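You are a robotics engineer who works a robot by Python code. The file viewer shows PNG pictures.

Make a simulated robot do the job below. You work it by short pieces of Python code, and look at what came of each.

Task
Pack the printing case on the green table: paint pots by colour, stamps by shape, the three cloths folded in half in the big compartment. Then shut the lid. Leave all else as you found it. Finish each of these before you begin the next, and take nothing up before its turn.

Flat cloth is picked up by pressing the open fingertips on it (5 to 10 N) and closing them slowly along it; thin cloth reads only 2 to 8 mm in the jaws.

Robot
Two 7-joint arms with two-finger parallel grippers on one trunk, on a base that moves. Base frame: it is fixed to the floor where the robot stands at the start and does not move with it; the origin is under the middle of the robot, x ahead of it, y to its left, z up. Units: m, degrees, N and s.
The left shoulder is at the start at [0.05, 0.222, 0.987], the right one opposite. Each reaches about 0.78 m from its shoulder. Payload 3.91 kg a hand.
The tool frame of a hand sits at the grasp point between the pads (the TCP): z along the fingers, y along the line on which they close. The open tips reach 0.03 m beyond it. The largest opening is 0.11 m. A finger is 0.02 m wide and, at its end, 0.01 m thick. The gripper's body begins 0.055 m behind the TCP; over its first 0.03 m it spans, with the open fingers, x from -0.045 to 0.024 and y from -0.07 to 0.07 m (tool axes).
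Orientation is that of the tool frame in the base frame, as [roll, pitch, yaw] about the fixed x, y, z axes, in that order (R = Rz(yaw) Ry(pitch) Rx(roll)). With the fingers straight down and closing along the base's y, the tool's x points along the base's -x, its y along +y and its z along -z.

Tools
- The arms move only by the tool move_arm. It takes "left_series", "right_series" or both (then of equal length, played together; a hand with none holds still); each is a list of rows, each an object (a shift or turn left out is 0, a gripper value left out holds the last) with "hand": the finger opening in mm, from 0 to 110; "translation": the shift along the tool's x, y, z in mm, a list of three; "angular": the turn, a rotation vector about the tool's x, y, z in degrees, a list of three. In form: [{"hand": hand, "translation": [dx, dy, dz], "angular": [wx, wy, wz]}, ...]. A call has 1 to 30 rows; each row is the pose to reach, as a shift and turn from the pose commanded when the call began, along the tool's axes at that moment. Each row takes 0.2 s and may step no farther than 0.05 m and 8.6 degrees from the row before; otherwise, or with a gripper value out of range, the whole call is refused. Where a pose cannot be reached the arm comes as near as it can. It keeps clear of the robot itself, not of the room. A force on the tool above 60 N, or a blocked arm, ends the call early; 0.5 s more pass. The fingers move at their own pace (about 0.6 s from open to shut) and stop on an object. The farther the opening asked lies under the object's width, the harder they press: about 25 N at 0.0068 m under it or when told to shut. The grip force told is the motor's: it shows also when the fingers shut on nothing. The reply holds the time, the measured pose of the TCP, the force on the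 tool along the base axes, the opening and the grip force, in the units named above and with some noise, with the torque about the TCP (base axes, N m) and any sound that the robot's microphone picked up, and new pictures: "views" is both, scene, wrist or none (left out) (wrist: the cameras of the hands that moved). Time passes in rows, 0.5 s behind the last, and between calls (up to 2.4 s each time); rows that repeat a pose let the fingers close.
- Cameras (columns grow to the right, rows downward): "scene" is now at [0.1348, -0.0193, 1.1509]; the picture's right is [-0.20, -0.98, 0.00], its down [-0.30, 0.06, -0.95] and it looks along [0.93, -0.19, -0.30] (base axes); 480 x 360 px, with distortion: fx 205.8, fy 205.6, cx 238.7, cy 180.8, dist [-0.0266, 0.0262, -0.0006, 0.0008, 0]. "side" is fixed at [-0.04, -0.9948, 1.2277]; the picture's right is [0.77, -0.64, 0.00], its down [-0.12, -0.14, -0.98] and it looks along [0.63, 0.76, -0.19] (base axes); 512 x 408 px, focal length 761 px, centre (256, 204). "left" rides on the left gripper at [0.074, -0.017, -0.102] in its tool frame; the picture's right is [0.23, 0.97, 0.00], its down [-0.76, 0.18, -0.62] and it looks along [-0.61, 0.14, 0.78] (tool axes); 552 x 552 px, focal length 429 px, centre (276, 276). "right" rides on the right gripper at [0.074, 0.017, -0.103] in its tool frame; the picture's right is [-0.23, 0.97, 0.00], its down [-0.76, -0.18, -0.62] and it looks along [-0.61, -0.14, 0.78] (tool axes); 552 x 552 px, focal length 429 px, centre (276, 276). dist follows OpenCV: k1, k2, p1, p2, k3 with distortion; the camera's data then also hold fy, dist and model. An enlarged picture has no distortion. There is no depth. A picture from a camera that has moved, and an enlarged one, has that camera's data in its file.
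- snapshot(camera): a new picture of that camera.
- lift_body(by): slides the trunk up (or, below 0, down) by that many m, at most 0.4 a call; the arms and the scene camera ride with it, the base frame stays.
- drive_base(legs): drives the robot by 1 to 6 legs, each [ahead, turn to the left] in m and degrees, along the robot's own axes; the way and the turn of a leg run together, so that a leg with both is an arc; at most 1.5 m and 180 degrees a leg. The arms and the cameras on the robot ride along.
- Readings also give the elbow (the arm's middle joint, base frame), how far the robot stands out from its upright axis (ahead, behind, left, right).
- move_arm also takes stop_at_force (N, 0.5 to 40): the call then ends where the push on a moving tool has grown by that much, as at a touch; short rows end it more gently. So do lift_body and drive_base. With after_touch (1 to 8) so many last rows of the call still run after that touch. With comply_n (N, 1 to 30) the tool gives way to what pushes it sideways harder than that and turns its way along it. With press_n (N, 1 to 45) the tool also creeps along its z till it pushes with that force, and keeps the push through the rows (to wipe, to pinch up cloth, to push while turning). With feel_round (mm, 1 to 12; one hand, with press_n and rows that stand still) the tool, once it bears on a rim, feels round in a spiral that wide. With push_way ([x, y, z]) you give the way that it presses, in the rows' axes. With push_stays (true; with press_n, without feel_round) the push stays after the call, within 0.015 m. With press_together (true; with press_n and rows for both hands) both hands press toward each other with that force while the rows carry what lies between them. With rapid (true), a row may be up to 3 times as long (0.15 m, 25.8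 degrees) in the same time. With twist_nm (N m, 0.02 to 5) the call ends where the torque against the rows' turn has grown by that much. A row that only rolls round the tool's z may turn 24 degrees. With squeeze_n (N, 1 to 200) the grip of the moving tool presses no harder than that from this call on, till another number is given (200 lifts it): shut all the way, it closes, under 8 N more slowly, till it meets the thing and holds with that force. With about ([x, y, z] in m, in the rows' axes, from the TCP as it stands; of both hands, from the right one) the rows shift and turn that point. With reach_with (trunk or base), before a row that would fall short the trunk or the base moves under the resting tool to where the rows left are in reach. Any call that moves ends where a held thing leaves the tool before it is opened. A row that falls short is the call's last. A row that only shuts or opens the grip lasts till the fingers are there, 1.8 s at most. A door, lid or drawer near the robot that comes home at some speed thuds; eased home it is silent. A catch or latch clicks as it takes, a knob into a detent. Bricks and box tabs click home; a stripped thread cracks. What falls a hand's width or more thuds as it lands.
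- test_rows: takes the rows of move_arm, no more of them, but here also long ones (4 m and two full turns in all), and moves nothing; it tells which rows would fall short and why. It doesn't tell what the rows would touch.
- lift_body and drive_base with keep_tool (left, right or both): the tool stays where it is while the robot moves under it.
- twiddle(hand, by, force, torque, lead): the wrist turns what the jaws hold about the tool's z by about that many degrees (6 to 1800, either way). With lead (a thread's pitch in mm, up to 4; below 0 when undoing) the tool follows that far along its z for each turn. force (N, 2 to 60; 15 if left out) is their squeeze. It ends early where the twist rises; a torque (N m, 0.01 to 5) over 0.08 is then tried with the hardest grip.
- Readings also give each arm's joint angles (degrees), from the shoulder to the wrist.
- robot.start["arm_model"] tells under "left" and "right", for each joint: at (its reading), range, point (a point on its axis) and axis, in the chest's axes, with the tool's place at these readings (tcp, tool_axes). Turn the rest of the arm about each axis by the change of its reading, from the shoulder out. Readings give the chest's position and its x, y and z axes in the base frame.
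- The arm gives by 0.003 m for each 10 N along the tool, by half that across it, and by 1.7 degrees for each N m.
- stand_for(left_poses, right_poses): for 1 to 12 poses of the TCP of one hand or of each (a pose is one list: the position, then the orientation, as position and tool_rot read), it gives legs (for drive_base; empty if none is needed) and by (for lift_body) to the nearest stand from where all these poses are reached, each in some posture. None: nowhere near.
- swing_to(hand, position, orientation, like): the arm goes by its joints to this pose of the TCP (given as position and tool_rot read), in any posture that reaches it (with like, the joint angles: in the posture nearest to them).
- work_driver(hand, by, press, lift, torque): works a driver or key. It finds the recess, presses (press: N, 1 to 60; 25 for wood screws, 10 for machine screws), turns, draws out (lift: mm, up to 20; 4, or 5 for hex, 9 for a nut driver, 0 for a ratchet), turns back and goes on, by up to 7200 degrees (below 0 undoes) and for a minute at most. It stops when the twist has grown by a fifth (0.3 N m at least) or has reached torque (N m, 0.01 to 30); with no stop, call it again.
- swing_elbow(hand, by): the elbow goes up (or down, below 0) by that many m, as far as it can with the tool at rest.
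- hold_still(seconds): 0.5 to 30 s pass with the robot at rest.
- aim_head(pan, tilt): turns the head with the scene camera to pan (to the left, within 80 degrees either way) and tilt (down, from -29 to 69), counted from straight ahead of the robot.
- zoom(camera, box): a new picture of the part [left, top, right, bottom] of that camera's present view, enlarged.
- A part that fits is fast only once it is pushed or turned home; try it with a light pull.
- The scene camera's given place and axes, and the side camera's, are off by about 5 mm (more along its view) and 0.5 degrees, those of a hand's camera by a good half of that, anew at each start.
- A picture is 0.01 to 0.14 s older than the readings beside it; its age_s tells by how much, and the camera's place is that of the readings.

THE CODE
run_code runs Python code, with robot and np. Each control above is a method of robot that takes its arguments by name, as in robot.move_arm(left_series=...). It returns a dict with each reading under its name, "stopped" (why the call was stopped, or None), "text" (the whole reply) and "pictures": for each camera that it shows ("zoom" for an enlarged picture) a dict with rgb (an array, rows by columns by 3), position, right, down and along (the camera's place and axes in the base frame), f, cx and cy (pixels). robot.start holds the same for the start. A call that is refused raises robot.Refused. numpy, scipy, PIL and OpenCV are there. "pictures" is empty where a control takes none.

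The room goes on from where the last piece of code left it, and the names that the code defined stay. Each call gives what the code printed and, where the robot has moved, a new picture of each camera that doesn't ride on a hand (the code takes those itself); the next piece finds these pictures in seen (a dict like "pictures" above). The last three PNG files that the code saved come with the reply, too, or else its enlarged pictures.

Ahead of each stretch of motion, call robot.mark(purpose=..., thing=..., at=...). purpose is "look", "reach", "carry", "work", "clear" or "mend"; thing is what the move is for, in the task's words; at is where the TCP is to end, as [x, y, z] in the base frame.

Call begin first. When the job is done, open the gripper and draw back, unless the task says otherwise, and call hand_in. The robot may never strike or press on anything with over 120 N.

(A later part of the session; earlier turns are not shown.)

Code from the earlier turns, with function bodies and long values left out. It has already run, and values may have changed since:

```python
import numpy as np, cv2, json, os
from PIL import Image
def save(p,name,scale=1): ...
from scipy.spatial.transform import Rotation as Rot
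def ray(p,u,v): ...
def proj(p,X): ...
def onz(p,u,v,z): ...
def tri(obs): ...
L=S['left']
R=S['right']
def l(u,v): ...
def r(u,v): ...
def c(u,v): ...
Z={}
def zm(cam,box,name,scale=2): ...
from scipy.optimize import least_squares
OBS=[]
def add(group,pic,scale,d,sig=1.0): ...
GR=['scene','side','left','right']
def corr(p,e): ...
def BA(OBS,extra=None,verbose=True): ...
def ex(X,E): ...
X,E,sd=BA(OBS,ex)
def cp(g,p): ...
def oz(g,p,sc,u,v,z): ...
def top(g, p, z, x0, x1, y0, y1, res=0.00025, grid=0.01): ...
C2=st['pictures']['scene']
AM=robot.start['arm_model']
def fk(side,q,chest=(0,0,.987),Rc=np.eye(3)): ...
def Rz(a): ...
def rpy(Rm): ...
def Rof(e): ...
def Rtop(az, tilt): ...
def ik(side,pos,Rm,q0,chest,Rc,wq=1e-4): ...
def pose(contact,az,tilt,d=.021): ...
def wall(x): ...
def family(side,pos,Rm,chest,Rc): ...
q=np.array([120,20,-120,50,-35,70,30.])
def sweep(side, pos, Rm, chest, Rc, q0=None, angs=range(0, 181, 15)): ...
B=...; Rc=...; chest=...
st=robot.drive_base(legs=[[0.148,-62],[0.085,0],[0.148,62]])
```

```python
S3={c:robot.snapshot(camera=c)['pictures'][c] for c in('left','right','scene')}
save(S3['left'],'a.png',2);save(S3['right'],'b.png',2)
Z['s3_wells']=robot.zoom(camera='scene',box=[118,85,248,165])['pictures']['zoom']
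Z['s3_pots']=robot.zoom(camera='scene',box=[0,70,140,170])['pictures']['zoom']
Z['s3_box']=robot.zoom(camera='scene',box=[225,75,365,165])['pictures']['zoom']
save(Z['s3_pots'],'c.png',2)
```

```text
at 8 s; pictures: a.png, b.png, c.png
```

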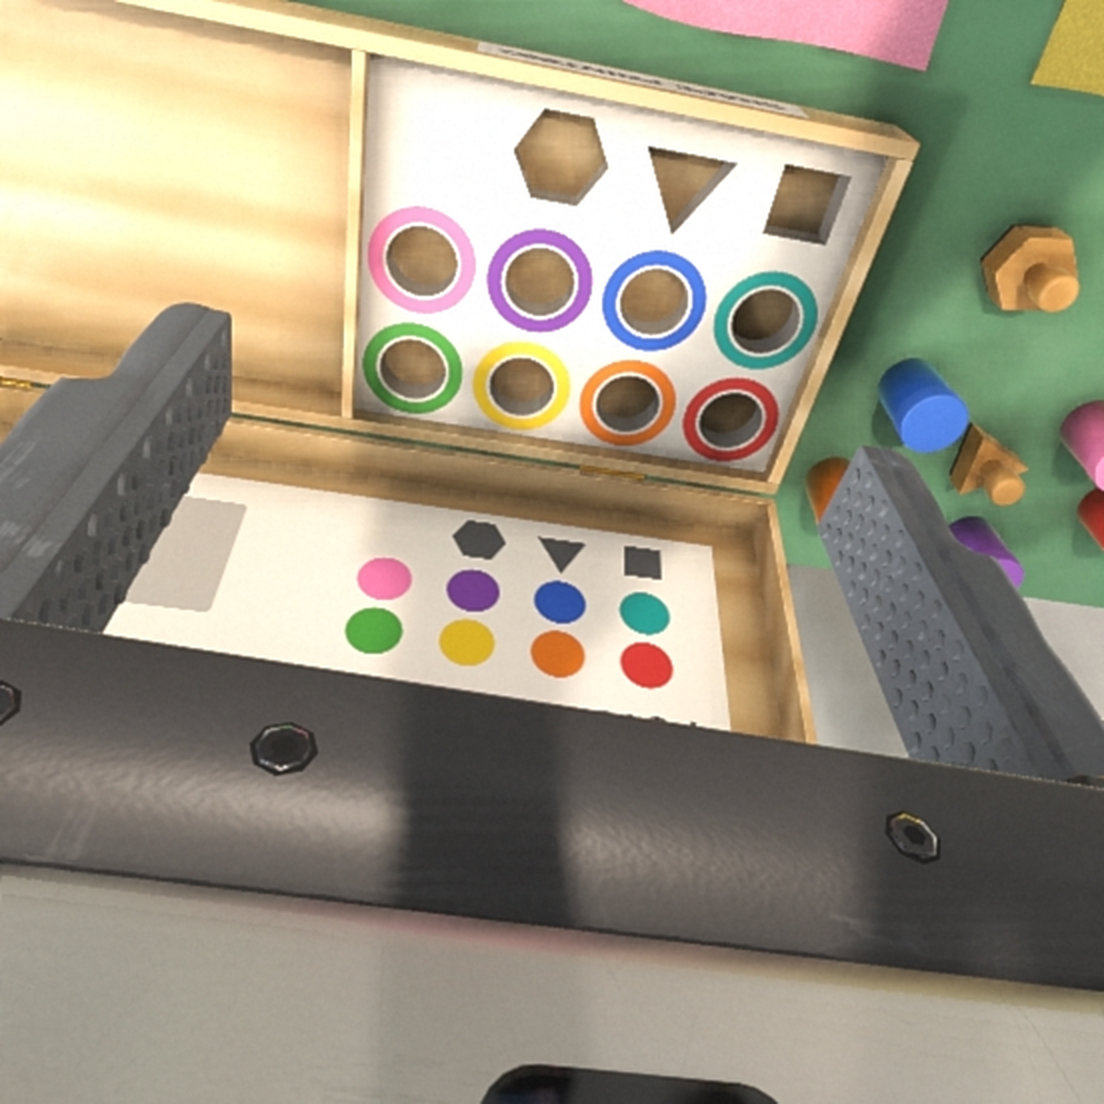

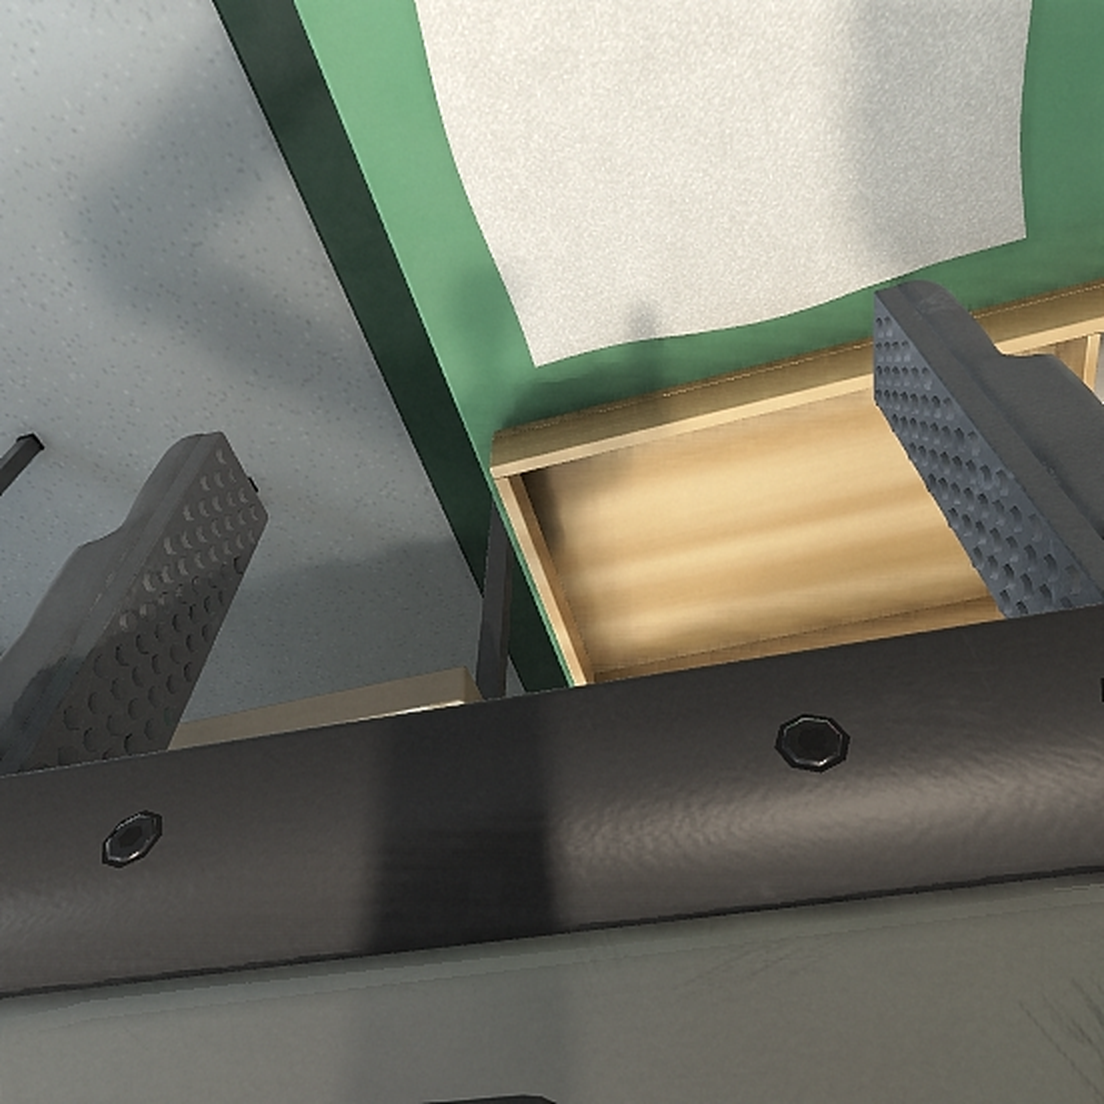

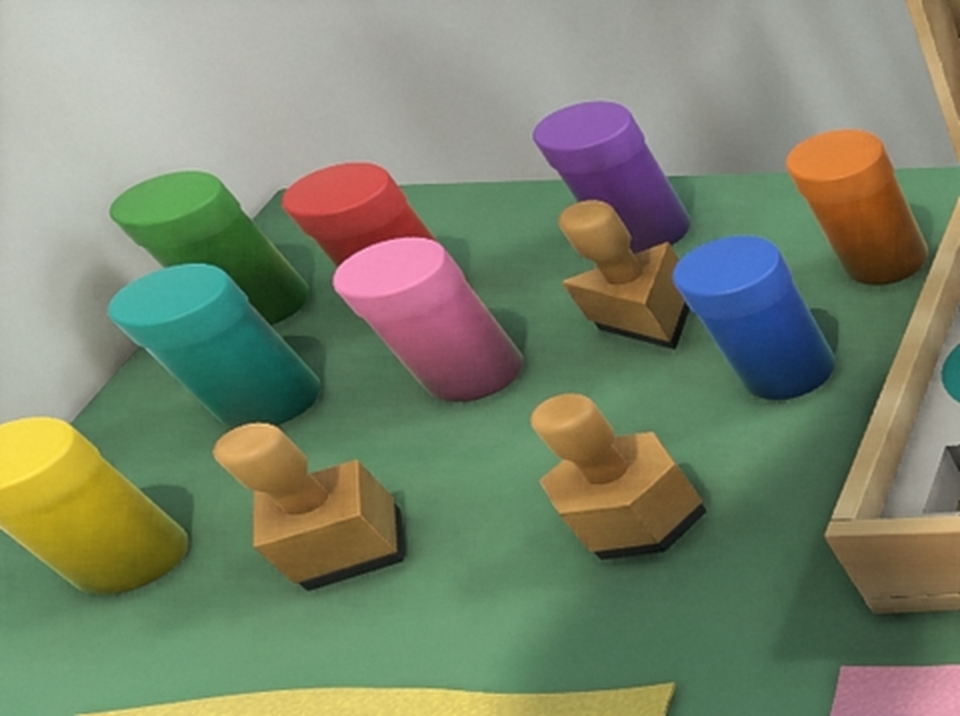

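```python
from scipy.ndimage import map_coordinates, gaussian_filter1d
def samp(q,P):
    uv=proj(q,P)-.5;h,w=q['rgb'].shape[:2]
    ok=(uv[...,0]>1)&(uv[...,0]<w-2)&(uv[...,1]>1)&(uv[...,1]<h-2)
    return np.stack([map_coordinates(q['rgb'][...,i].astype(float),[uv[...,1],uv[...,0]],order=1,mode='nearest') for i in range(3)],-1),ok
def fitcirc(pts,r=None,c0=None):
    c0=pts.mean(0) if c0 is None else c0
    r0=np.median(np.linalg.norm(pts-c0,axis=1))
    if r is None:
        s=least_squares(lambda x:(np.linalg.norm(pts-x[:2],axis=1)-x[2])*1000,np.r_[c0,r0],loss='cauchy',f_scale=.2,x_scale=.001)
        return s.x[:2],s.x[2],s.fun
    s=least_squares(lambda x:(np.linalg.norm(pts-x[:2],axis=1)-r)*1000,c0,loss='cauchy',f_scale=.2,x_scale=.001)
    return s.x,r,s.fun
def ring(q,c,r=.029,win=.004,fixr=False):
    # outer edge of a coloured ring on the white plate
    c=np.array(c,float)
    for it in range(3):
        a=np.radians(np.arange(0,360,4));rs=r+np.arange(-win,win,.0001)
        P=c+np.stack([np.outer(np.cos(a),rs),np.outer(np.sin(a),rs),np.zeros((len(a),len(rs)))],-1)
        I,ok=samp(q,P);Y=I@[.3,.59,.11]
        sat=(I.max(-1)-I.min(-1))
        f=gaussian_filter1d(I.min(-1),3,axis=1,order=1)
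        j=f.argmax(1);n=len(rs);ar=np.arange(len(a))
        ji=np.clip(j-12,0,n-1);jo=np.clip(j+12,0,n-1)
        good=ok.all(1)&(j>2)&(j<n-3)&(sat[ar,ji]>30)&(sat[ar,jo]<sat[ar,ji]*.6)&(I.min(-1)[ar,jo]>90)
        if good.sum()<25:return None
        pts=P[ar,j][good][:,:2]
        cc,rr,res=fitcirc(pts,r if fixr else None,c[:2]);c[:2]=cc;win=.0022
    return c,rr,int((abs(res)<.4).sum()),float(np.median(abs(res)))
COL=['red','orange','yellow','green','teal','blue','purple','pink']
def addrings(g,p,store=True,minn=55,sig=.4,show=True):
    q=cp(g,p);out={}
    for k in COL:
        f=ring(q,X['w_'+k])
        if f and f[2]>=minn:
            out[k]=f[0]
            if show:print(g,k,((f[0]-X['w_'+k])*1000).round(2)[:2],round(f[1]*1000,2),f[2],round(f[3],2))
            if store:
                u,v=proj(q,f[0]);OBS.append((g,p,'w_'+k,u,v,sig))
    return out
OBS=[o for o in OBS if not(o[2].startswith('w_') and o[1] is not Z['d_pots'] and o[0]!='side') and o[2] not in('box_nl_top',)]
addrings('scene',Z['s_wells'],sig=.7);addrings('left',Z['l_wells'],sig=1);addrings('left',S3['left']);addrings('scene',Z['s3_wells'],sig=.7);
```

```text
scene red [0.98 0.14] 28.96 81 0.14
scene orange [ 0.43 -0.11] 28.94 76 0.14
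scene yellow [0.35 0.03] 29.0 73 0.18
scene green [ 0.14 -0.12] 29.02 74 0.1
scene teal [0.8 0.3] 28.97 79 0.14
scene blue [0.94 0.26] 28.93 76 0.13
scene purple [0.56 0.12] 28.93 84 0.14
scene pink [0.14 0.19] 29.04 82 0.14
left teal [ 0.47 -0.03] 28.77 90 0.07
left blue [0.66 0.03] 28.82 90 0.03
left purple [ 0.36 -0.03] 28.88 74 0.07
left red [ 1.09 -0.19] 28.65 78 0.15
left orange [ 0.76 -0.4 ] 28.7 87 0.1
left yellow [ 1.03 -0.39] 28.6 83 0.13
left green [ 1.04 -0.38] 28.7 77 0.1
left teal [1.19 0.05] 28.67 85 0.09
left blue [ 1.41 -0.06] 28.63 88 0.13
left purple [ 1.17 -0.15] 28.64 89 0.14
left pink [ 1.1  -0.21] 28.72 87 0.1
scene red [-1.11 -0.62] 28.92 87 0.12
scene orange [-1.68 -0.82] 28.94 80 0.14
scene yellow [-1.76 -0.68] 28.95 87 0.15
scene green [-1.8  -0.61] 28.92 84 0.09
scene teal [-1.01 -0.34] 28.92 87 0.09
scene blue [-0.97 -0.37] 28.89 87 0.1
scene purple [-1.34 -0.42] 28.87 88 0.07
scene pink [-1.63 -0.35] 28.95 89 0.06
at 8 s; pictures: none, as the robot has not moved
```

```python
add('scene',Z['s3_pots'],2,dict(p_green=(167,200),p_red=(337,191),p_purple=(583,126),p_orange=(836,155),p_teal=(168,296),p_pink=(389,269),p_blue=(727,267),k_sq=(246,444),k_hex=(561,413),k_tri=(585,216),
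   sq_b=(253,545),sq_c=(363,520),sq_d=(358,461),hx_b=(560,515),hx_c=(626,508),hx_d=(671,467),hx_e=(653,433),hx_a=(540,482),tr_a=(563,283),tr_b=(643,304),tr_c=(667,243),cy_fr=(675,683),cp_fl=(841,666),box_nl_top=(826,535)))
add('left',S3['left'],2,dict(p_blue=(935,421),k_hex=(1056,290),k_tri=(1008,489),cp_fl=(926,70),cy_fr=(1031,84),h_sq_fl=(826,245),h_sq_fr=(763,234),h_sq_nl=(851,177),h_sq_nr=(785,164),h_tr_f=(672,234),h_tr_l=(737,163),h_tr_r=(648,147),
   h_hx_l=(608,164),h_hx_fl=(574,205),h_hx_fr=(528,197),h_hx_r=(514,152),h_hx_nr=(546,109),h_hx_nl=(595,118),li_teal=(644,613),li_blue=(560,601),li_purple=(473,590),li_pink=(384,578),li_orange=(558,653),li_yellow=(467,642),li_green=(374,630),box_nl_top=(920,146),box_fl_top=(779,487)),.7)
add('right',S3['right'],2,dict(cw_fl=(1026,238),cw_fr=(536,367),box_nr_top=(491,469)),.7)
add('scene',S3['scene'],3,dict(cw_fl=(732,483),cw_fr=(1036,471),cw_nl=(760,818),cw_nr=(1189,791),cp_nr=(667,835),cp_nl=(219,837),cp_fr=(683,492),cy_nr=(142,854),box_nr_top=(1080,406),tb_nr=(1290,816)),.7)
add('scene',C2,3,dict(cy_nl=(277,498),cy_nr=(591,477),cy_fl=(356,314),cy_fr=(599,298),cp_nl=(637,469),cp_nr=(938,462),cw_nl=(1001,454),cw_nr=(1285,436),box_nr_top=(1180,222)),.7)
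def ex(X,E):
    o=[]
    for pre in('w_','p_'):
        zs=np.array([v[2] for k,v in X.items() if k.startswith(pre)]);o+=list((zs-zs.mean())/.0002)
    zw=np.mean([v[2] for k,v in X.items() if k.startswith('w_')])
    o+=[(v[2]-zw)/.0002 for k,v in X.items() if k.startswith('h_')]
    zs=np.array([v[2] for k,v in X.items() if k[:3] in('cy_','cp_','cw_')]);o+=list((zs-zs.mean())/.001)
    return o
X,E,sd=BA(OBS,ex)
for k in sorted(X):
    if k[:2] in('w_','p_','k_','bo','cy','cp','cw','h_'):print(k,X[k])
for g in GR:print(g,E[g][:3]*1000,np.degrees(E[g][3:]))
print(sd)
```

```text
big scene hx_d [-1.8497 -2.804 ]
big left k_hex [1.5612 0.8493]
big scene sq_c [-1.1302 -2.5969]
box_fl_top [0.9491 0.0792 0.7576]
box_nl_bot [0.7468 0.0651 0.7198]
box_nl_top [0.7475 0.0652 0.7568]
box_nr_top [ 0.7886 -0.5034  0.7577]
cp_fl [0.72   0.0661 0.722 ]
cp_fr [ 0.7244 -0.1838  0.7211]
cp_nl [0.4681 0.0626 0.721 ]
cp_nr [ 0.4729 -0.186   0.7211]
cw_fl [ 0.7346 -0.2225  0.7214]
cw_fr [ 0.7527 -0.4715  0.7211]
cw_nl [ 0.4824 -0.2388  0.7214]
cw_nr [ 0.5008 -0.4866  0.7213]
cy_fl [0.6884 0.368  0.721 ]
cy_fr [0.7122 0.1203 0.7214]
cy_nl [0.4379 0.347  0.7214]
cy_nr [0.4605 0.1001 0.7209]
h_hx_fl [ 0.8182 -0.0857  0.7454]
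h_hx_fr [ 0.8202 -0.1104  0.7454]
h_hx_l [ 0.796  -0.0754  0.7454]
h_hx_r [ 0.8008 -0.1233  0.7453]
h_sq_fl [0.8051 0.0471 0.7453]
h_sq_fr [0.8074 0.0121 0.7454]
h_sq_nl [0.7703 0.0446 0.7453]
h_sq_nr [0.7729 0.0095 0.7454]
h_tr_f [ 0.8201 -0.0337  0.7454]
h_tr_l [ 0.7785 -0.0135  0.7453]
h_tr_r [ 0.7822 -0.0598  0.7454]
k_hex [0.7911 0.1651 0.7703]
k_sq [0.7737 0.264  0.7703]
k_tri [0.9077 0.2103 0.7701]
p_blue [0.8761 0.1422 0.7695]
p_green [0.9183 0.3826 0.7694]
p_orange [0.9535 0.128  0.7695]
p_pink [0.8734 0.2692 0.7694]
p_purple [0.9734 0.2414 0.7694]
p_red [0.9255 0.3187 0.7694]
p_teal [0.8563 0.3429 0.7694]
p_yellow [0.7682 0.342  0.7695]
w_blue [ 0.8575 -0.0309  0.7454]
w_green [ 0.9307 -0.1539  0.7454]
w_orange [ 0.9213 -0.0262  0.7454]
w_pink [ 0.8668 -0.1586  0.7454]
w_purple [ 0.8622 -0.0948  0.7454]
w_red [0.9167 0.0376 0.7453]
w_teal [0.8528 0.033  0.7454]
w_yellow [ 0.9259 -0.0901  0.7453]
scene [-0.269  -5.802   4.8289] [-0.1526  0.1538  0.3356]
side [ 2.5837 -2.1863 -3.8997] [-0.0487  0.178  -0.1195]
left [ 1.3942 -1.3045 -3.0061] [0.0986 0.0591 0.1105]
right [-0.5214  0.4033  0.9455] [-0.0617 -0.0175 -0.0979]
[[0.0017 0.0012 0.0007 0.0017 0.0009 0.0007]
 [0.0023 0.0021 0.0019 0.0015 0.0015 0.0015]
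 [0.0016 0.0014 0.0009 0.0019 0.0015 0.0009]
 [0.0017 0.0015 0.0016 0.0031 0.0031 0.0029]]
at 8 s; pictures: none, as the robot has not moved
```

```python
def cur(side):return np.array(st[side+'_position']),Rof(st[side+'_tool_rot'])
def chestpose():return np.array(st['chest position']),np.array(st['chest axes']).T
def rounded(pts,rad=.03):
    pts=[np.array(p,float) for p in pts];out=[pts[0]]
    for i in range(1,len(pts)-1):
        a,b,c=pts[i-1],pts[i],pts[i+1];la,lc=np.linalg.norm(b-a),np.linalg.norm(c-b)
        ra=min(rad,la*(.5 if i>1 else .8));rc=min(rad,lc*(.5 if i<len(pts)-2 else .8))
        p0=b+(a-b)/max(la,1e-9)*ra;p2=b+(c-b)/max(lc,1e-9)*rc
        for t in np.linspace(0,1,12):out.append((1-t)**2*p0+2*t*(1-t)*b+t*t*p2)
    out.append(pts[-1]);out=np.array(out)
    s=np.r_[0,np.cumsum(np.linalg.norm(np.diff(out,axis=0),axis=1))]
    return out,s
def rinterp(R0,R1,twist=None):
    z0,z1=R0[:,2],R1[:,2];ax=np.cross(z0,z1);an=np.arctan2(np.linalg.norm(ax),z0@z1)
    sw=ax/np.linalg.norm(ax)*an if np.linalg.norm(ax)>1e-9 else np.zeros(3)
    M=(Rot.from_rotvec(sw).as_matrix()@R0).T@R1;tw=np.arctan2(M[1,0],M[0,0])
    if twist is not None and np.sign(tw)!=twist:tw+=twist*2*np.pi
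    return lambda t:Rot.from_rotvec(sw*t).as_matrix()@R0@Rot.from_rotvec([0,0,tw*t]).as_matrix()
def ease(n,a=.25):
    t=np.linspace(0,1,400);v=np.minimum(1,np.minimum(t,1-t)/a+.12);c=np.r_[0,np.cumsum((v[1:]+v[:-1])/2)];c/=c[-1]
    return np.interp(np.arange(1,n+1)/n,t,c)
def plan(p0,R0,pts,R1=None,rad=.035,vmax=.042,wmax=8.2,twist=None,rs=(0,1),n=None,nmin=2):
    R1=R0 if R1 is None else R1
    P,s=rounded([p0]+list(pts),rad);f=rinterp(R0,R1,twist)
    for k in ([n] if n else range(nmin,60)):
        u=ease(k);pos=np.stack([np.interp(u*s[-1],s,P[:,i]) for i in range(3)],1)
        Rs=[f(np.clip((x-rs[0])/(rs[1]-rs[0]),0,1)) for x in u]
        dp=np.linalg.norm(np.diff(np.vstack([p0,pos]),axis=0),axis=1).max()
        dr=max(np.degrees(Rot.from_matrix(a.T@b).magnitude()) for a,b in zip([R0]+Rs[:-1],Rs))
        if dp<=vmax and dr<=wmax:break
    return list(zip(pos,Rs))
def torows(side,path,hands=None):
    p0,R0=cur(side);rows=[];prev=np.zeros(3)
    for i,(p,Rm) in enumerate(path):
        rv=Rot.from_matrix(R0.T@Rm).as_rotvec();a=np.linalg.norm(rv)
        if a>2 and rv@prev<0:rv=rv*(a-2*np.pi)/a
        prev=rv
        r_=dict(translation=[round(float(x),2) for x in R0.T@(p-p0)*1000],angular=[round(float(x),3) for x in np.degrees(rv)])
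        h=hands[i] if isinstance(hands,(list,np.ndarray)) else hands
        if h is not None:r_['hand']=float(h)
        rows.append(r_)
    return rows
YAW=np.degrees(np.arctan2(*(X['w_green']+X['w_pink']-X['w_red']-X['w_teal'])[:2]*[1,-1]));print('case yaw',YAW)
RC=Rz(YAW);OC=np.array([X['box_nl_top'][0],X['box_nl_top'][1],.720]) # case frame: near left corner
def tocase(P):return (np.asarray(P)-OC)@RC
def fromcase(P):return np.asarray(P)@RC.T+OC
for k in('box_fl_top','box_nr_top','div_ft','div_nt','lid_bl','lid_tl','tab_l','tab_r','tab_lb','li_blue','li_orange','w_red','w_pink','h_sq_nl'):print(k,tocase(X[k]))
def boxpts(x0,x1,y0,y1,z0,z1,n=4):
    return np.array([[x,y,z] for x in np.linspace(x0,x1,n) for y in np.linspace(y0,y1,n) for z in np.linspace(z0,z1,n)])
def handpts(side,w):
    a=[]
    for sg in(1,-1):
        a+=[boxpts(-.01,.01,sg*w/2,sg*(w/2+.01),.008,.03,3),boxpts(-.01,.01,sg*w/2,sg*(w/2+.016),-.055,.008,4)]
    F=np.vstack(a);cy=-.017 if side=='left' else .017
    t=np.radians(np.arange(0,360,30))
    W=np.array([[.05*np.cos(x),.05*np.sin(x),z] for x in t for z in(-.11,-.15,-.19,-.24)])
    Bd=np.vstack([boxpts(-.045,.024,-.07,.07,-.085,-.055,6),boxpts(.05,.1,cy-.022,cy+.022,-.135,-.085,3),W])
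    return F,Bd
def sdbox(P,lo,hi):
    d=np.maximum(np.array(lo)-P,P-np.array(hi));return np.linalg.norm(np.maximum(d,0),axis=1)+np.minimum(d.max(1),0)
def sdcyl(P,c,r,top_):
    d=np.stack([np.linalg.norm(P[:,:2]-c[:2],axis=1)-r,P[:,2]-top_],1);return np.linalg.norm(np.maximum(d,0),axis=1)+np.minimum(d.max(1),0)
ITEMS={k:(X['p_'+k].copy(),.019) for k in COL}
for k in('sq','hex','tri'):ITEMS[k]=(X['k_'+k].copy(),.010);ITEMS[k+'_b']=(X['k_'+k]-[0,0,.027],.024)
LIDANG=101.7
def lidframe(P,ang):
    Q=tocase(P)-[.205,0,.038];a=np.radians(ang)
    u=np.array([-np.cos(a),0,np.sin(a)]);n=np.array([np.sin(a),0,np.cos(a)])
    return np.stack([Q@u,Q[:,1],Q@n],1)
def clear(side,path,w,skip=(),lid=None):
    F,Bd=handpts(side,w);best={}
    for i,(p,Rm) in enumerate(path):
        for nm,Pt in(('fing',F),('body',Bd)):
            P=Pt@Rm.T+p;Q=tocase(P);d={}
            d['wall']=(wall(P[:,0])-P[:,1]).min();d['table']=(P[:,2]-.72).min()
            d['lid']=sdbox(lidframe(P,LIDANG if lid is None else lid),[0,-.57,0],[.205,0,.035]).min()
            d['case']=min(sdbox(Q,lo,hi).min() for lo,hi in[([0,-.57,0],[.008,0,.037]),([.197,-.57,0],[.205,0,.037]),([0,-.008,0],[.205,0,.037]),([0,-.57,0],[.205,-.562,.037]),([0,-.271,0],[.205,-.264,.037]),([0,-.265,0],[.205,0,.0254])])
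            for k,(c_,r_) in ITEMS.items():
                if k not in skip:d[k]=sdcyl(P,c_,r_,c_[2]).min()
            for k,v in d.items():
                if v<best.get((nm,k),(9,))[0]:best[(nm,k)]=(v,i)
    return [(a+'-'+b,round(v*1000),i) for (a,b),(v,i) in sorted(best.items(),key=lambda x:x[1][0])[:4]]
def armcheck(side,path):
    ch,Rc=chestpose();sh=ch+Rc@np.array(AM[side]['point'][1]);dm=0;wc=9
    for p,Rm in path:
        w=p-Rm[:,2]*.19;d=np.linalg.norm(w-sh);u=(w-sh)/d;dm=max(dm,d)
        a=(.298**2-.289**2+d*d)/(2*d);h=np.sqrt(max(.298**2-a*a,0));nw=np.array([-.075,.997,0]);c_=sh+u*a
        wc=min(wc,wall(c_[0])-c_[1]-h*np.linalg.norm(nw-u*(nw@u)))
    return 'wrist max %.3f, worst elbow-wall %.3f'%(dm,wc)
DP=.023
def tcp(contact,Rm,d=DP):return np.array(contact)-Rm[:,2]*d
UP=np.array([0,0,1.])
GP={'blue':(20,30,-10),'orange':(12,35,-10),'pink':(45,30,-15),'yellow':(85,25,-10),'teal':(60,33,10),'red':(35,38,10),'purple':(20,40,-10),'green':(50,45,-15)}
for k,(az,tl,az2) in GP.items():
    Rm=Rtop(az,tl);p=tcp(X['p_'+k]-UP*.006,Rm);pa=[(p+UP*h,Rm) for h in(0,.02,.04,.07)]
    R2=Rtop(az2,tl);p2=tcp(X['w_'+k]*[1,1,0]+UP*.7695,R2);pb=[(p2+UP*h,R2) for h in(0,.02,.04,.07)]
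    print(k,armcheck('left',pa),clear('left',pa,.054,(k,)));print('    ',armcheck('left',pb),clear('left',pb,.047,(k,)))
```

```text
case yaw 4.184048171030043
box_fl_top [ 0.202  -0.0008  0.0376]
box_nr_top [-0.0005 -0.5701  0.0377]
div_ft [ 0.1976 -0.27    0.0369]
div_nt [ 0.0083 -0.2698  0.0365]
lid_bl [ 0.2096 -0.0007  0.04  ]
lid_tl [ 0.2525 -0.0009  0.2412]
tab_l [ 0.2705 -0.2553  0.2601]
tab_r [ 0.2695 -0.3148  0.2601]
tab_lb [ 0.2674 -0.2547  0.2399]
li_blue [ 0.2512 -0.13    0.1141]
li_orange [ 0.2586 -0.13    0.1486]
w_red [ 0.1667 -0.0399  0.0253]
w_pink [ 0.1027 -0.232   0.0254]
h_sq_nl [ 0.0212 -0.0222  0.0253]
blue wrist max 0.462, worst elbow-wall 0.166 [('fing-case', 26, 0), ('fing-tri_b', 28, 0), ('fing-table', 32, 0), ('fing-tri', 34, 0)]
     wrist max 0.427, worst elbow-wall 0.206 [('fing-case', 13, 0), ('fing-table', 38, 0), ('body-case', 58, 0), ('fing-lid', 83, 0)]
orange wrist max 0.518, worst elbow-wall 0.212 [('fing-lid', 4, 0), ('fing-case', 10, 0), ('body-lid', 27, 0), ('fing-blue', 31, 0)]
     wrist max 0.476, worst elbow-wall 0.232 [('fing-case', 13, 0), ('fing-lid', 20, 0), ('fing-table', 38, 0), ('body-lid', 41, 0)]
pink wrist max 0.509, worst elbow-wall 0.162 [('fing-tri_b', 12, 0), ('fing-tri', 13, 0), ('fing-teal', 20, 0), ('fing-table', 32, 0)]
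     wrist max 0.459, worst elbow-wall 0.296 [('fing-case', 3, 0), ('fing-table', 38, 0), ('body-case', 58, 0), ('fing-lid', 80, 0)]
yellow wrist max 0.500, worst elbow-wall 0.131 [('body-wall', 26, 0), ('fing-teal', 29, 0), ('fing-table', 33, 0), ('body-sq', 45, 0)]
     wrist max 0.518, worst elbow-wall 0.305 [('fing-case', 14, 0), ('body-lid', 16, 0), ('fing-lid', 20, 0), ('fing-table', 39, 0)]
teal wrist max 0.529, worst elbow-wall 0.159 [('fing-red', 16, 0), ('fing-pink', 21, 0), ('fing-yellow', 24, 0), ('fing-table', 32, 0)]
     wrist max 0.413, worst elbow-wall 0.184 [('fing-case', 1, 0), ('fing-table', 38, 0), ('body-case', 53, 0), ('fing-blue', 57, 0)]
red wrist max 0.548, worst elbow-wall 0.178 [('fing-green', 8, 0), ('fing-teal', 12, 0), ('body-tri', 27, 0), ('body-pink', 28, 0)]
     wrist max 0.463, worst elbow-wall 0.212 [('fing-case', 1, 0), ('fing-lid', 25, 0), ('fing-table', 38, 0), ('fing-orange', 44, 0)]
purple wrist max 0.554, worst elbow-wall 0.207 [('body-tri', 25, 0), ('body-pink', 25, 0), ('fing-red', 27, 0), ('fing-table', 32, 0)]
     wrist max 0.411, worst elbow-wall 0.232 [('fing-case', 12, 0), ('fing-table', 38, 0), ('body-case', 43, 0), ('body-table', 80, 0)]
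green wrist max 0.564, worst elbow-wall 0.185 [('fing-red', 8, 0), ('fing-wall', 13, 0), ('body-teal', 17, 0), ('body-pink', 20, 0)]
     wrist max 0.478, worst elbow-wall 0.296 [('fing-case', 1, 0), ('fing-lid', 18, 0), ('body-case', 36, 0), ('fing-table', 37, 0)]
at 8 s; pictures: none, as the robot has not moved
```

```python
def brief(side):
    e=st[side+'_elbow']
    print(side,'t',st['time_s'],'stop:',st['stopped'],'pos',st[side+'_position'],st[side+'_tool_rot'],'F',st[side+'_ft_force'],'w',st[side+'_grip_width'],st[side+'_grasp_force'],'q',st[side+'_joint angles'],'elbow',e,'wall %.3f'%(wall(e[0])-e[1]),'chest z',st['chest position'][2])
    extra={k:v for k,v in st.items() if not k.startswith(('left_','right_')) and k not in('text','pictures','time_s','stopped','trunk travel left (down, up)','robot x, y, heading','stands out','chest position','chest axes','head pan, tilt')}
    if extra:print(extra)
def mv(side,path,hands=None,test=True,**kw):
    global st
    rows=torows(side,path,hands)
    if test:
        t=robot.test_rows(**{side+'_series':rows})
        if 'short' in t['text']:raise Exception(t['text'])
    st=robot.move_arm(**{side+'_series':rows},**kw);brief(side);return st
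def mark(purpose,thing,at):robot.mark(purpose=purpose,thing=thing,at=[round(float(a),4) for a in at])
GP['orange']=(-12,35,-10)
az,tl,az2=GP['blue'];Rm=Rtop(az,tl);pg=tcp(X['p_blue']-UP*.006,Rm)
p0,R0=cur('left')
path=plan(p0,R0,[[.80,.06,.98],pg+UP*.05],Rm,rad=.1,twist=-1,rs=(0,.95))
print(len(path),armcheck('left',path),clear('left',path,.11))
print(robot.test_rows(left_series=torows('left',path,54))['text'])
```

```text
32 wrist max 0.544, worst elbow-wall 0.165 [('fing-case', 46, 31), ('fing-blue', 49, 31), ('fing-tri', 52, 31), ('fing-lid', 53, 31)]
Traceback (most recent call last):
  File "code18", line 20, in <module>
    print(robot.test_rows(left_series=torows('left',path,54))['text'])
          ~~~~~~~~~~~~~~~^^^^^^^^^^^^^^^^^^^^^^^^^^^^^^^^^^^^
Refused: the rows must be a list of 1 to 30 entries
at 8 s; pictures: none, as the robot has not moved
```

```python
def ease(n,a=None):
    a=min(.3,2.5/n) if a is None else a
    t=np.linspace(0,1,400);v=np.minimum(1,np.minimum(t,1-t)/a+.12);c=np.r_[0,np.cumsum((v[1:]+v[:-1])/2)];c/=c[-1]
    return np.interp(np.arange(1,n+1)/n,t,c)
path=plan(p0,R0,[[.80,.06,.98],pg+UP*.05],Rm,rad=.1,twist=-1,rs=(0,1),wmax=8.4)
print(len(path),armcheck('left',path),clear('left',path,.11))
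mark('reach','blue paint pot',pg)
mv('left',path,list(np.linspace(110,54,len(path))))
H1=robot.snapshot(camera='left')['pictures']['left'];save(H1,'a.png',2)
```

```text
26 wrist max 0.543, worst elbow-wall 0.166 [('fing-case', 46, 25), ('fing-blue', 49, 25), ('fing-tri', 52, 25), ('fing-lid', 53, 25)]
left t 13.9 stop: None pos [0.8654, 0.1384, 0.8336] [179.7, -29.8, 20.2] F [1.2, 0.3, -1.1] w 0.053 0.1 q [112.5, 49.0, -122.1, 84.4, -99.3, 58.8, 58.2] elbow [0.519, 0.223, 1.057] wall 0.177 chest z 0.9874
{"left joints allow a turn about the tool's z of": [230.0, -110.0]}
at 14 s; pictures: scene, side, a.png
```

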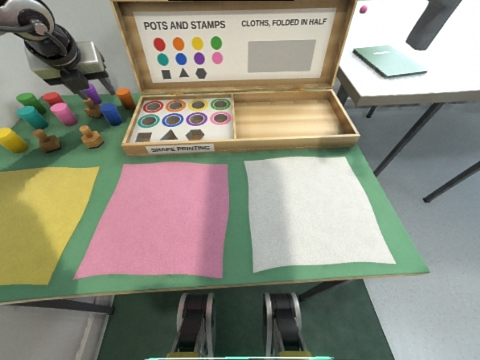

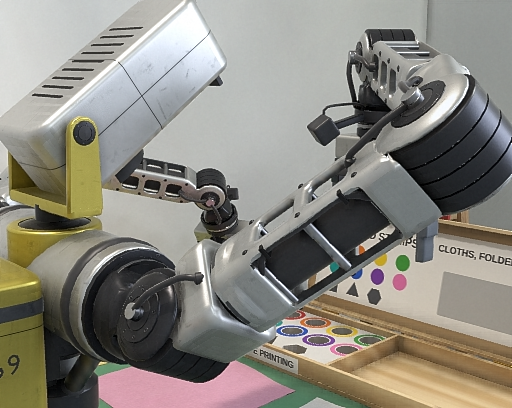

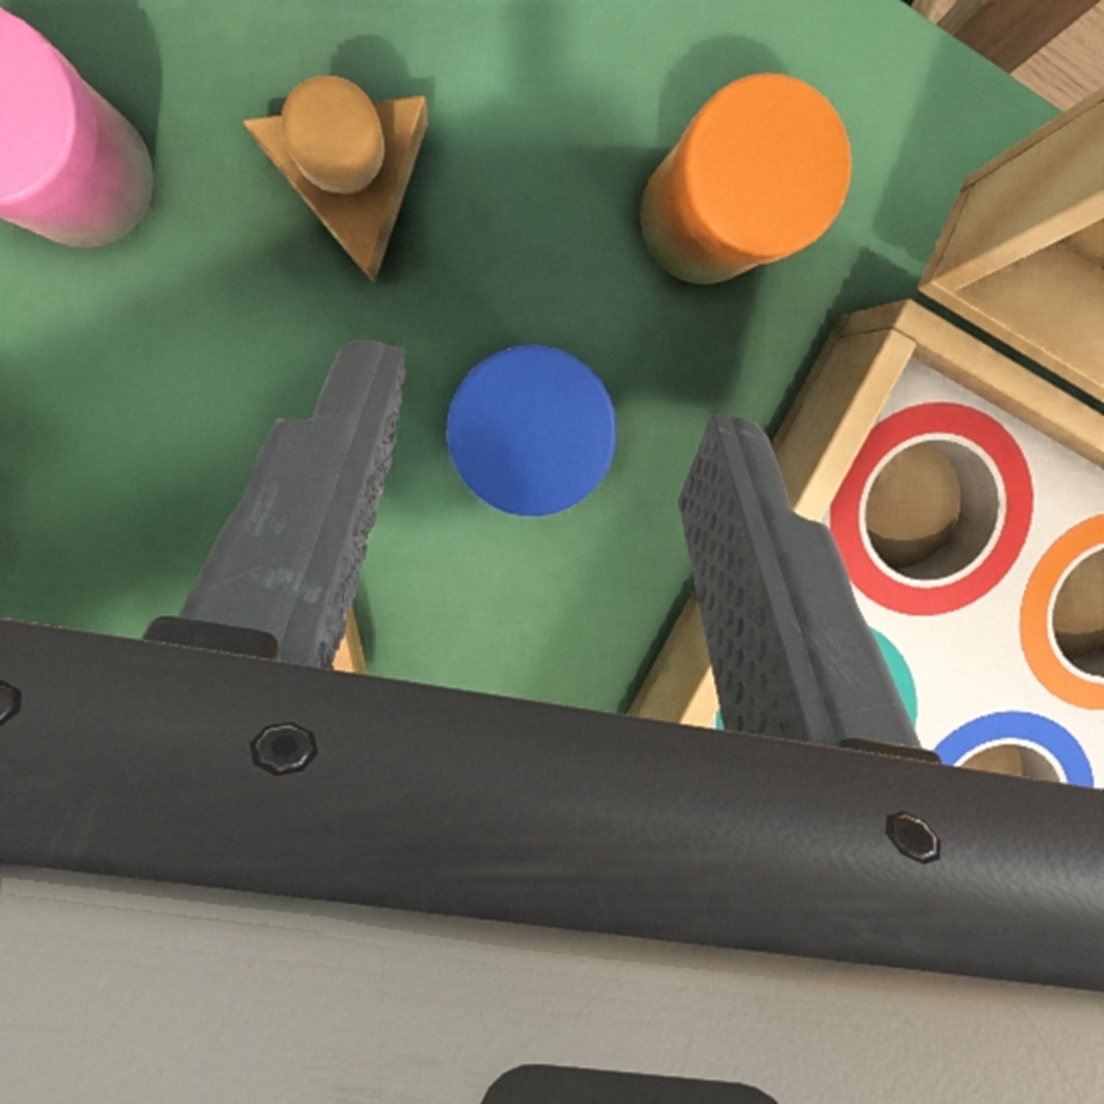

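```python
def cap(q,c,r=.019,win=.004,fixr=False,axes=None):
    c=np.array(c,float);ex_,ey_=(np.eye(3)[:2] if axes is None else axes)
    for it in range(3):
        a=np.radians(np.arange(0,360,4));rs=r+np.arange(-win,win,.0001)
        U=np.stack([np.outer(np.cos(a),rs),np.outer(np.sin(a),rs)],-1)
        I,ok=samp(q,c+U[...,:1]*ex_+U[...,1:]*ey_)
        f=np.linalg.norm(gaussian_filter1d(I,2.5,axis=1,order=1),axis=-1)
        j=f.argmax(1);n=len(rs);ar=np.arange(len(a))
        good=ok.all(1)&(j>2)&(j<n-3)&(f.max(1)>1.)
        if good.sum()<25:return None
        cc,rr,res=fitcirc(U[ar,j][good],r if fixr else None,np.zeros(2));c=c+cc[0]*ex_+cc[1]*ey_;win=.0015
    return c,rr,int((abs(res)<.3).sum()),float(np.median(abs(res)))
q=cp('left',H1)
for k in('blue','orange'):
    f=cap(q,X['p_'+k]);print(k,(f[0]-X['p_'+k])*1000,f[1:])
    u,v=proj(q,f[0]);OBS.append(('left',H1,'p_'+k,u,v,1.))
addrings('left',H1,sig=1.)
add('left',H1,2,dict(tr_a=(243,121),tr_b=(374,281),tr_c=(425,96),box_fl_top=(912,299)),1.2)
zz=robot.zoom(camera='left',box=[150,130,400,300])['pictures']['zoom'];save(zz,'a.png',2.5)
def drawtool(p,side,pts,name,sc=2):
    q=cp(side,p);p0,R0=cur(side);im=cv2.resize(p['rgb'],None,fx=sc,fy=sc,interpolation=cv2.INTER_CUBIC)
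    for u,v in proj(q,np.array(pts)@R0.T+p0):cv2.circle(im,(int(u*sc),int(v*sc)),3,(255,0,0),-1)
    Image.fromarray(im).save(name)
w=st['left_grip_width']
drawtool(zz,'left',[[x,y*w/2,z] for x in(-.01,.01) for y in(-1,1) for z in(.03,.01,-.01)],'a.png',2.5)
```

```text
blue [ 2.8584 -2.3574  0.    ] (np.float64(0.0189772821509928), 90, 0.07817649032400113)
orange [ 1.9723 -2.8775  0.    ] (np.float64(0.01894956893698895), 78, 0.054339747001929534)
left red [ 1.2  -4.12] 29.04 71 0.06
at 14 s; pictures: a.png
```

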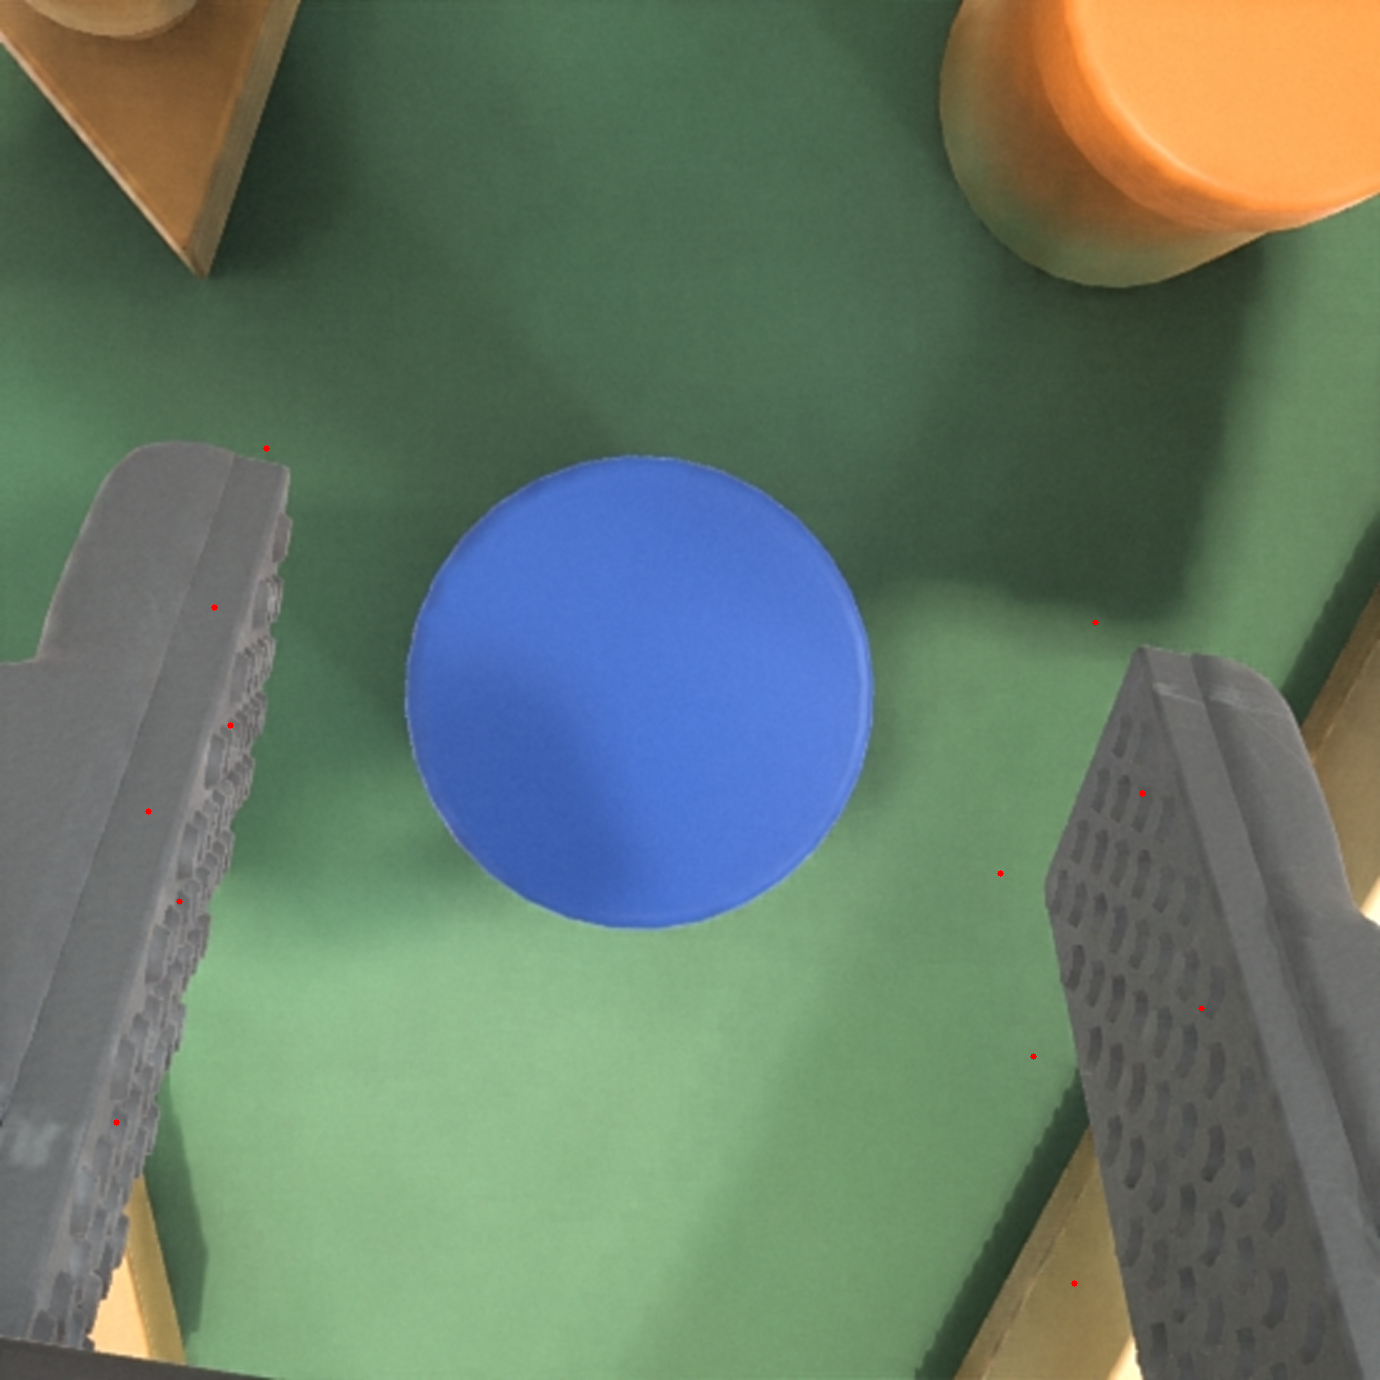

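```python
def intool(p,side,s=None):
    s=st if s is None else s
    p0,R0=np.array(s[side+'_position']),Rof(s[side+'_tool_rot']);q=dict(p)
    q['position']=R0.T@(p['position']-p0)
    for k in('right','down','along'):q[k]=R0.T@p[k]
    return q
zt=intool(zz,'left');Lt=intool(L,'left',robot.start);Rt_=intool(R,'right',robot.start)
print(zt['position'],Lt['position'],zt['along'],Lt['along'])
TIPS=[('left',zt,2.5,.053,[((1,1),(290,467)),((1,-1),(1140,645)),((-1,-1),(1045,885))]),
      ('left',Lt,2,.11,[((1,-1),(231,315)),((-1,-1),(231,417)),((1,1),(863,447)),((-1,1),(818,525))])]
for g,p,sc,w,l_ in TIPS:
    for (sx,sy),uv in l_:print(proj(cp(g,p),[sx*.01,sy*w/2,.03])*sc,proj(cp(g,p),[sx*.01,-sy*w/2,.03])*sc,uv)
```

```text
[ 0.073  -0.0162 -0.1029] [ 0.0738 -0.0181 -0.1026] [-0.6069  0.1421  0.782 ] [-0.6079  0.1395  0.7816]
[1095.3029  622.8418] [266.1386 448.4848] (290, 467)
[266.1386 448.4848] [1095.3029  622.8418] (1140, 645)
[230.7959 725.2386] [1000.1599  873.8583] (1045, 885)
[235.5438 313.4551] [857.0997 443.5477] (231, 315)
[235.423  418.2454] [812.0824 529.3103] (231, 417)
[857.0997 443.5477] [235.5438 313.4551] (863, 447)
[812.0824 529.3103] [235.423  418.2454] (818, 525)
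at 14 s; pictures: none, as the robot has not moved
```

```python
for i in range(3):
    s=robot.snapshot(camera='left');print(s['text'] if i==0 else '');p=s['pictures']['left'];print(p['position'],p['along'],p['right'])
print(H1['position'],zz['position'],H1['along'])
print(intool(S3['left'],'left',dict(left_position=[0.7671, -0.1129, 1.0973],left_tool_rot=[-180.0, 0.0, -178.7]))['position'])
print(intool(S3['right'],'right',dict(right_position=[0.622, -0.4351, 1.0422],right_tool_rot=[180.0, 0.1, -178.7]))['position'],Rt_['position'])
print(pg+UP*.05,rpy(Rm))
```

```text
taken
[0.8711 0.1583 0.9591] [-0.0794 -0.185  -0.9795] [ 0.5184 -0.847   0.1179]

[0.8711 0.1583 0.9591] [-0.0794 -0.185  -0.9795] [ 0.5184 -0.847   0.1179]

[0.8711 0.1583 0.9591] [-0.0794 -0.185  -0.9795] [ 0.5184 -0.847   0.1179]
[0.8711 0.1583 0.9591] [0.8711 0.1583 0.9591] [-0.0794 -0.185  -0.9795]
[ 0.0738 -0.0181 -0.1027]
[ 0.0742  0.0185 -0.1024] [ 0.0742  0.0184 -0.1025]
[0.8653 0.1383 0.8334] [180. -30.  20.]
at 14 s; pictures: none, as the robot has not moved
```

```python
print(intool(H1,'left',dict(left_position=pg+UP*.05,left_tool_rot=rpy(Rm)))['position'])
MOUNT={'left':Lt,'right':Rt_}
def axesof(p):
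    u,_,vt=np.linalg.svd(np.stack([p['right'],p['down'],p['along']],1));return u@vt
def toolof(p,side):
    m=MOUNT[side];R0=axesof(p)@axesof(m).T;return p['position']-R0@m['position'],R0
def astool(p,side):
    q=dict(p)
    for k in('position','right','down','along'):q[k]=MOUNT[side][k]
    return q
tp,tR=toolof(H1,'left');print(tp,rpy(tR))
zt=astool(zz,'left')
TIPS=[('left',zt,2.5,.0535,[((1,-1),(290,467)),((1,1),(1140,645)),((-1,1),(1045,885))]),
      ('left',Lt,2,.11,[((1,-1),(231,315)),((-1,-1),(231,417)),((1,1),(863,447)),((-1,1),(818,525))]),
      ('right',Rt_,2,.11,[((1,1),(875,291)),((-1,1),(875,403)),((1,-1),(223,432)),((-1,-1),(268,518))])]
ex0=ex
def tipres(Em):
    o=[]
    for g,p,sc,w,l_ in TIPS:
        q=corr(p,Em[GR.index(g)]);d=[]
        for (sx,sy),(u,v) in l_:
            o_,r_=ray(q,(u+.5)/sc,(v+.5)/sc);P=o_+r_*(.0295-o_[2])/r_[2];d.append((sx,sy,P))
        A=np.array([[1,0,sx,0] for sx,sy,P in d]+[[0,1,0,sy] for sx,sy,P in d]);b=np.r_[[P[0] for _,_,P in d],[P[1] for _,_,P in d]]
        o.append(np.linalg.lstsq(A,b,rcond=None)[0])
    return np.array(o)
print(tipres([E[g] for g in GR])*1000)
def ex(X,Em):
    t=tipres(Em)
    return list(ex0(X,Em))+list(t[:,0]/.0006)+list(t[:,1]/.0002)+[(t[1,3]-t[0,3]-(.11-.0535)/2)/.0004]
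X,E,sd=BA(OBS,ex)
print(tipres([E[g] for g in GR])*1000)
for k in sorted(X):
    if k[:2] in('w_','p_','k_'):print(k,X[k])
for g in GR:print(g,E[g][:3]*1000,np.degrees(E[g][3:]))
print(sd)
```

```text
[ 0.0735 -0.0168 -0.1027]
[0.8655 0.136  0.8335] [179.5266 -29.8628  20.2892]
[[ 0.561   0.073   9.6119 27.2143]
 [ 0.3184  0.1894  9.4234 55.7088]
 [ 0.9345 -0.8154  9.9217 56.147 ]]
big scene hx_d [-1.7561 -2.7013]
big left k_hex [1.9253 0.8682]
big left box_fl_top [-1.772   2.7919]
big scene sq_c [-1.26   -2.5127]
big left tr_b [-2.8939 -1.1072]
[[-0.2801 -0.2664  9.6701 27.3763]
 [-0.54   -0.2336  9.4956 56.0581]
 [ 0.0226 -0.0626  9.9197 56.1403]]
k_hex [0.7919 0.1628 0.7714]
k_sq [0.7746 0.2617 0.7713]
k_tri [0.9083 0.2077 0.7714]
p_blue [0.8775 0.1402 0.7706]
p_green [0.9192 0.3803 0.7706]
p_orange [0.9542 0.1257 0.7706]
p_pink [0.8741 0.2668 0.7706]
p_purple [0.9744 0.2393 0.7706]
p_red [0.9264 0.3165 0.7706]
p_teal [0.8569 0.3403 0.7706]
p_yellow [0.7687 0.3394 0.7706]
w_blue [ 0.858  -0.0332  0.7471]
w_green [ 0.9312 -0.156   0.7471]
w_orange [ 0.9218 -0.0285  0.7471]
w_pink [ 0.8674 -0.1607  0.7471]
w_purple [ 0.8627 -0.097   0.7471]
w_red [0.9169 0.0351 0.7471]
w_teal [0.8533 0.0306 0.7471]
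w_yellow [ 0.9264 -0.0922  0.7471]
scene [ 1.5921 -6.7825  4.988 ] [-0.0804  0.171   0.3062]
side [ 3.1726 -2.7539 -4.1412] [-0.0316  0.2147 -0.2477]
left [ 1.6119 -0.6166 -3.5817] [ 0.0779 -0.1983  0.0261]
right [1.397  0.5319 1.4581] [-0.2094 -0.3351 -0.1579]
[[0.0007 0.0008 0.0006 0.0015 0.0009 0.0007]
 [0.0022 0.002  0.0014 0.0015 0.0014 0.0014]
 [0.0003 0.0005 0.0008 0.0013 0.0008 0.0007]
 [0.0005 0.0007 0.0016 0.0025 0.0021 0.0029]]
at 14 s; pictures: none, as the robot has not moved
```

```python
s=robot.snapshot(camera='scene');p=s['pictures']['scene'];print(p['position'],S3['scene']['position'],p['along'],S3['scene']['along'],p['right'],S3['scene']['right'])
p=robot.snapshot(camera='right')['pictures']['right'];print(p['position'],S3['right']['position'],st['right_position'],st['right_tool_rot'],toolof(p,'right')[0],rpy(toolof(p,'right')[1]))
print(st['text']);print(s.keys())
ch,Rc=chestpose();f=fk('left',st['left_joint angles'],ch,Rc);print(f[0],rpy(f[1]))
print([ (k,v['position']) for k,v in seen.items()])
```

```text
[ 0.3974 -0.2156  1.095 ] [ 0.3974 -0.2156  1.0946] [ 0.5889  0.0126 -0.8081] [ 0.5887  0.0125 -0.8082] [ 0.0215 -0.9998  0.    ] [ 0.0212 -0.9998  0.    ]
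[ 0.5473 -0.4183  1.1445] [ 0.5472 -0.4183  1.1445] [0.6221, -0.435, 1.0423] [180.0, 0.1, -178.7] [ 0.6221 -0.4351  1.0421] [-179.9972    0.1108 -178.7581]
time_s: 13.9
left_position: [0.8654, 0.1384, 0.8336]
left_tool_rot: [179.7, -29.8, 20.2]
left_ft_force: [1.2, 0.3, -1.1]
left_torque: [-0.08, -0.03, 0.01]
left_grip_width: 0.053
left_grasp_force: 0.1
left_joint angles: [112.5, 49.0, -122.1, 84.4, -99.3, 58.8, 58.2]
left_elbow: [0.519, 0.223, 1.057]
right_position: [0.6221, -0.435, 1.0423]
right_tool_rot: [180.0, 0.1, -178.7]
right_ft_force: [-0.3, -1.0, 2.5]
right_torque: [0.13, 0.01, -0.06]
right_grip_width: 0.11
right_grasp_force: 0.1
right_joint angles: [153.3, 49.6, -118.8, 108.2, -47.2, 100.3, -127.8]
right_elbow: [0.443, -0.652, 1.167]
left joints allow a turn about the tool's z of: [230.0, -110.0]
trunk travel left (down, up): [-0.229, 0.253]
robot x, y, heading: [0.2813, -0.2165, 1.3]
stands out: [0.62, 0.29, 0.51, 0.51]
chest position: [0.2821, -0.2181, 0.9874]
chest axes: [[0.9998, 0.0219, 0.0], [-0.0219, 0.9998, 0.0], [0.0, 0.0, 1.0]]
head pan, tilt: [0.0, 53.9]
dict_keys(['stopped', 'text', 'taken', 'pictures'])
[0.8658 0.1383 0.8345] [179.6891 -29.9308  20.2433]
[('scene', array([ 0.3974, -0.2156,  1.095 ])), ('side', array([-0.04  , -0.9948,  1.2277]))]
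at 14 s; pictures: none, as the robot has not moved
```

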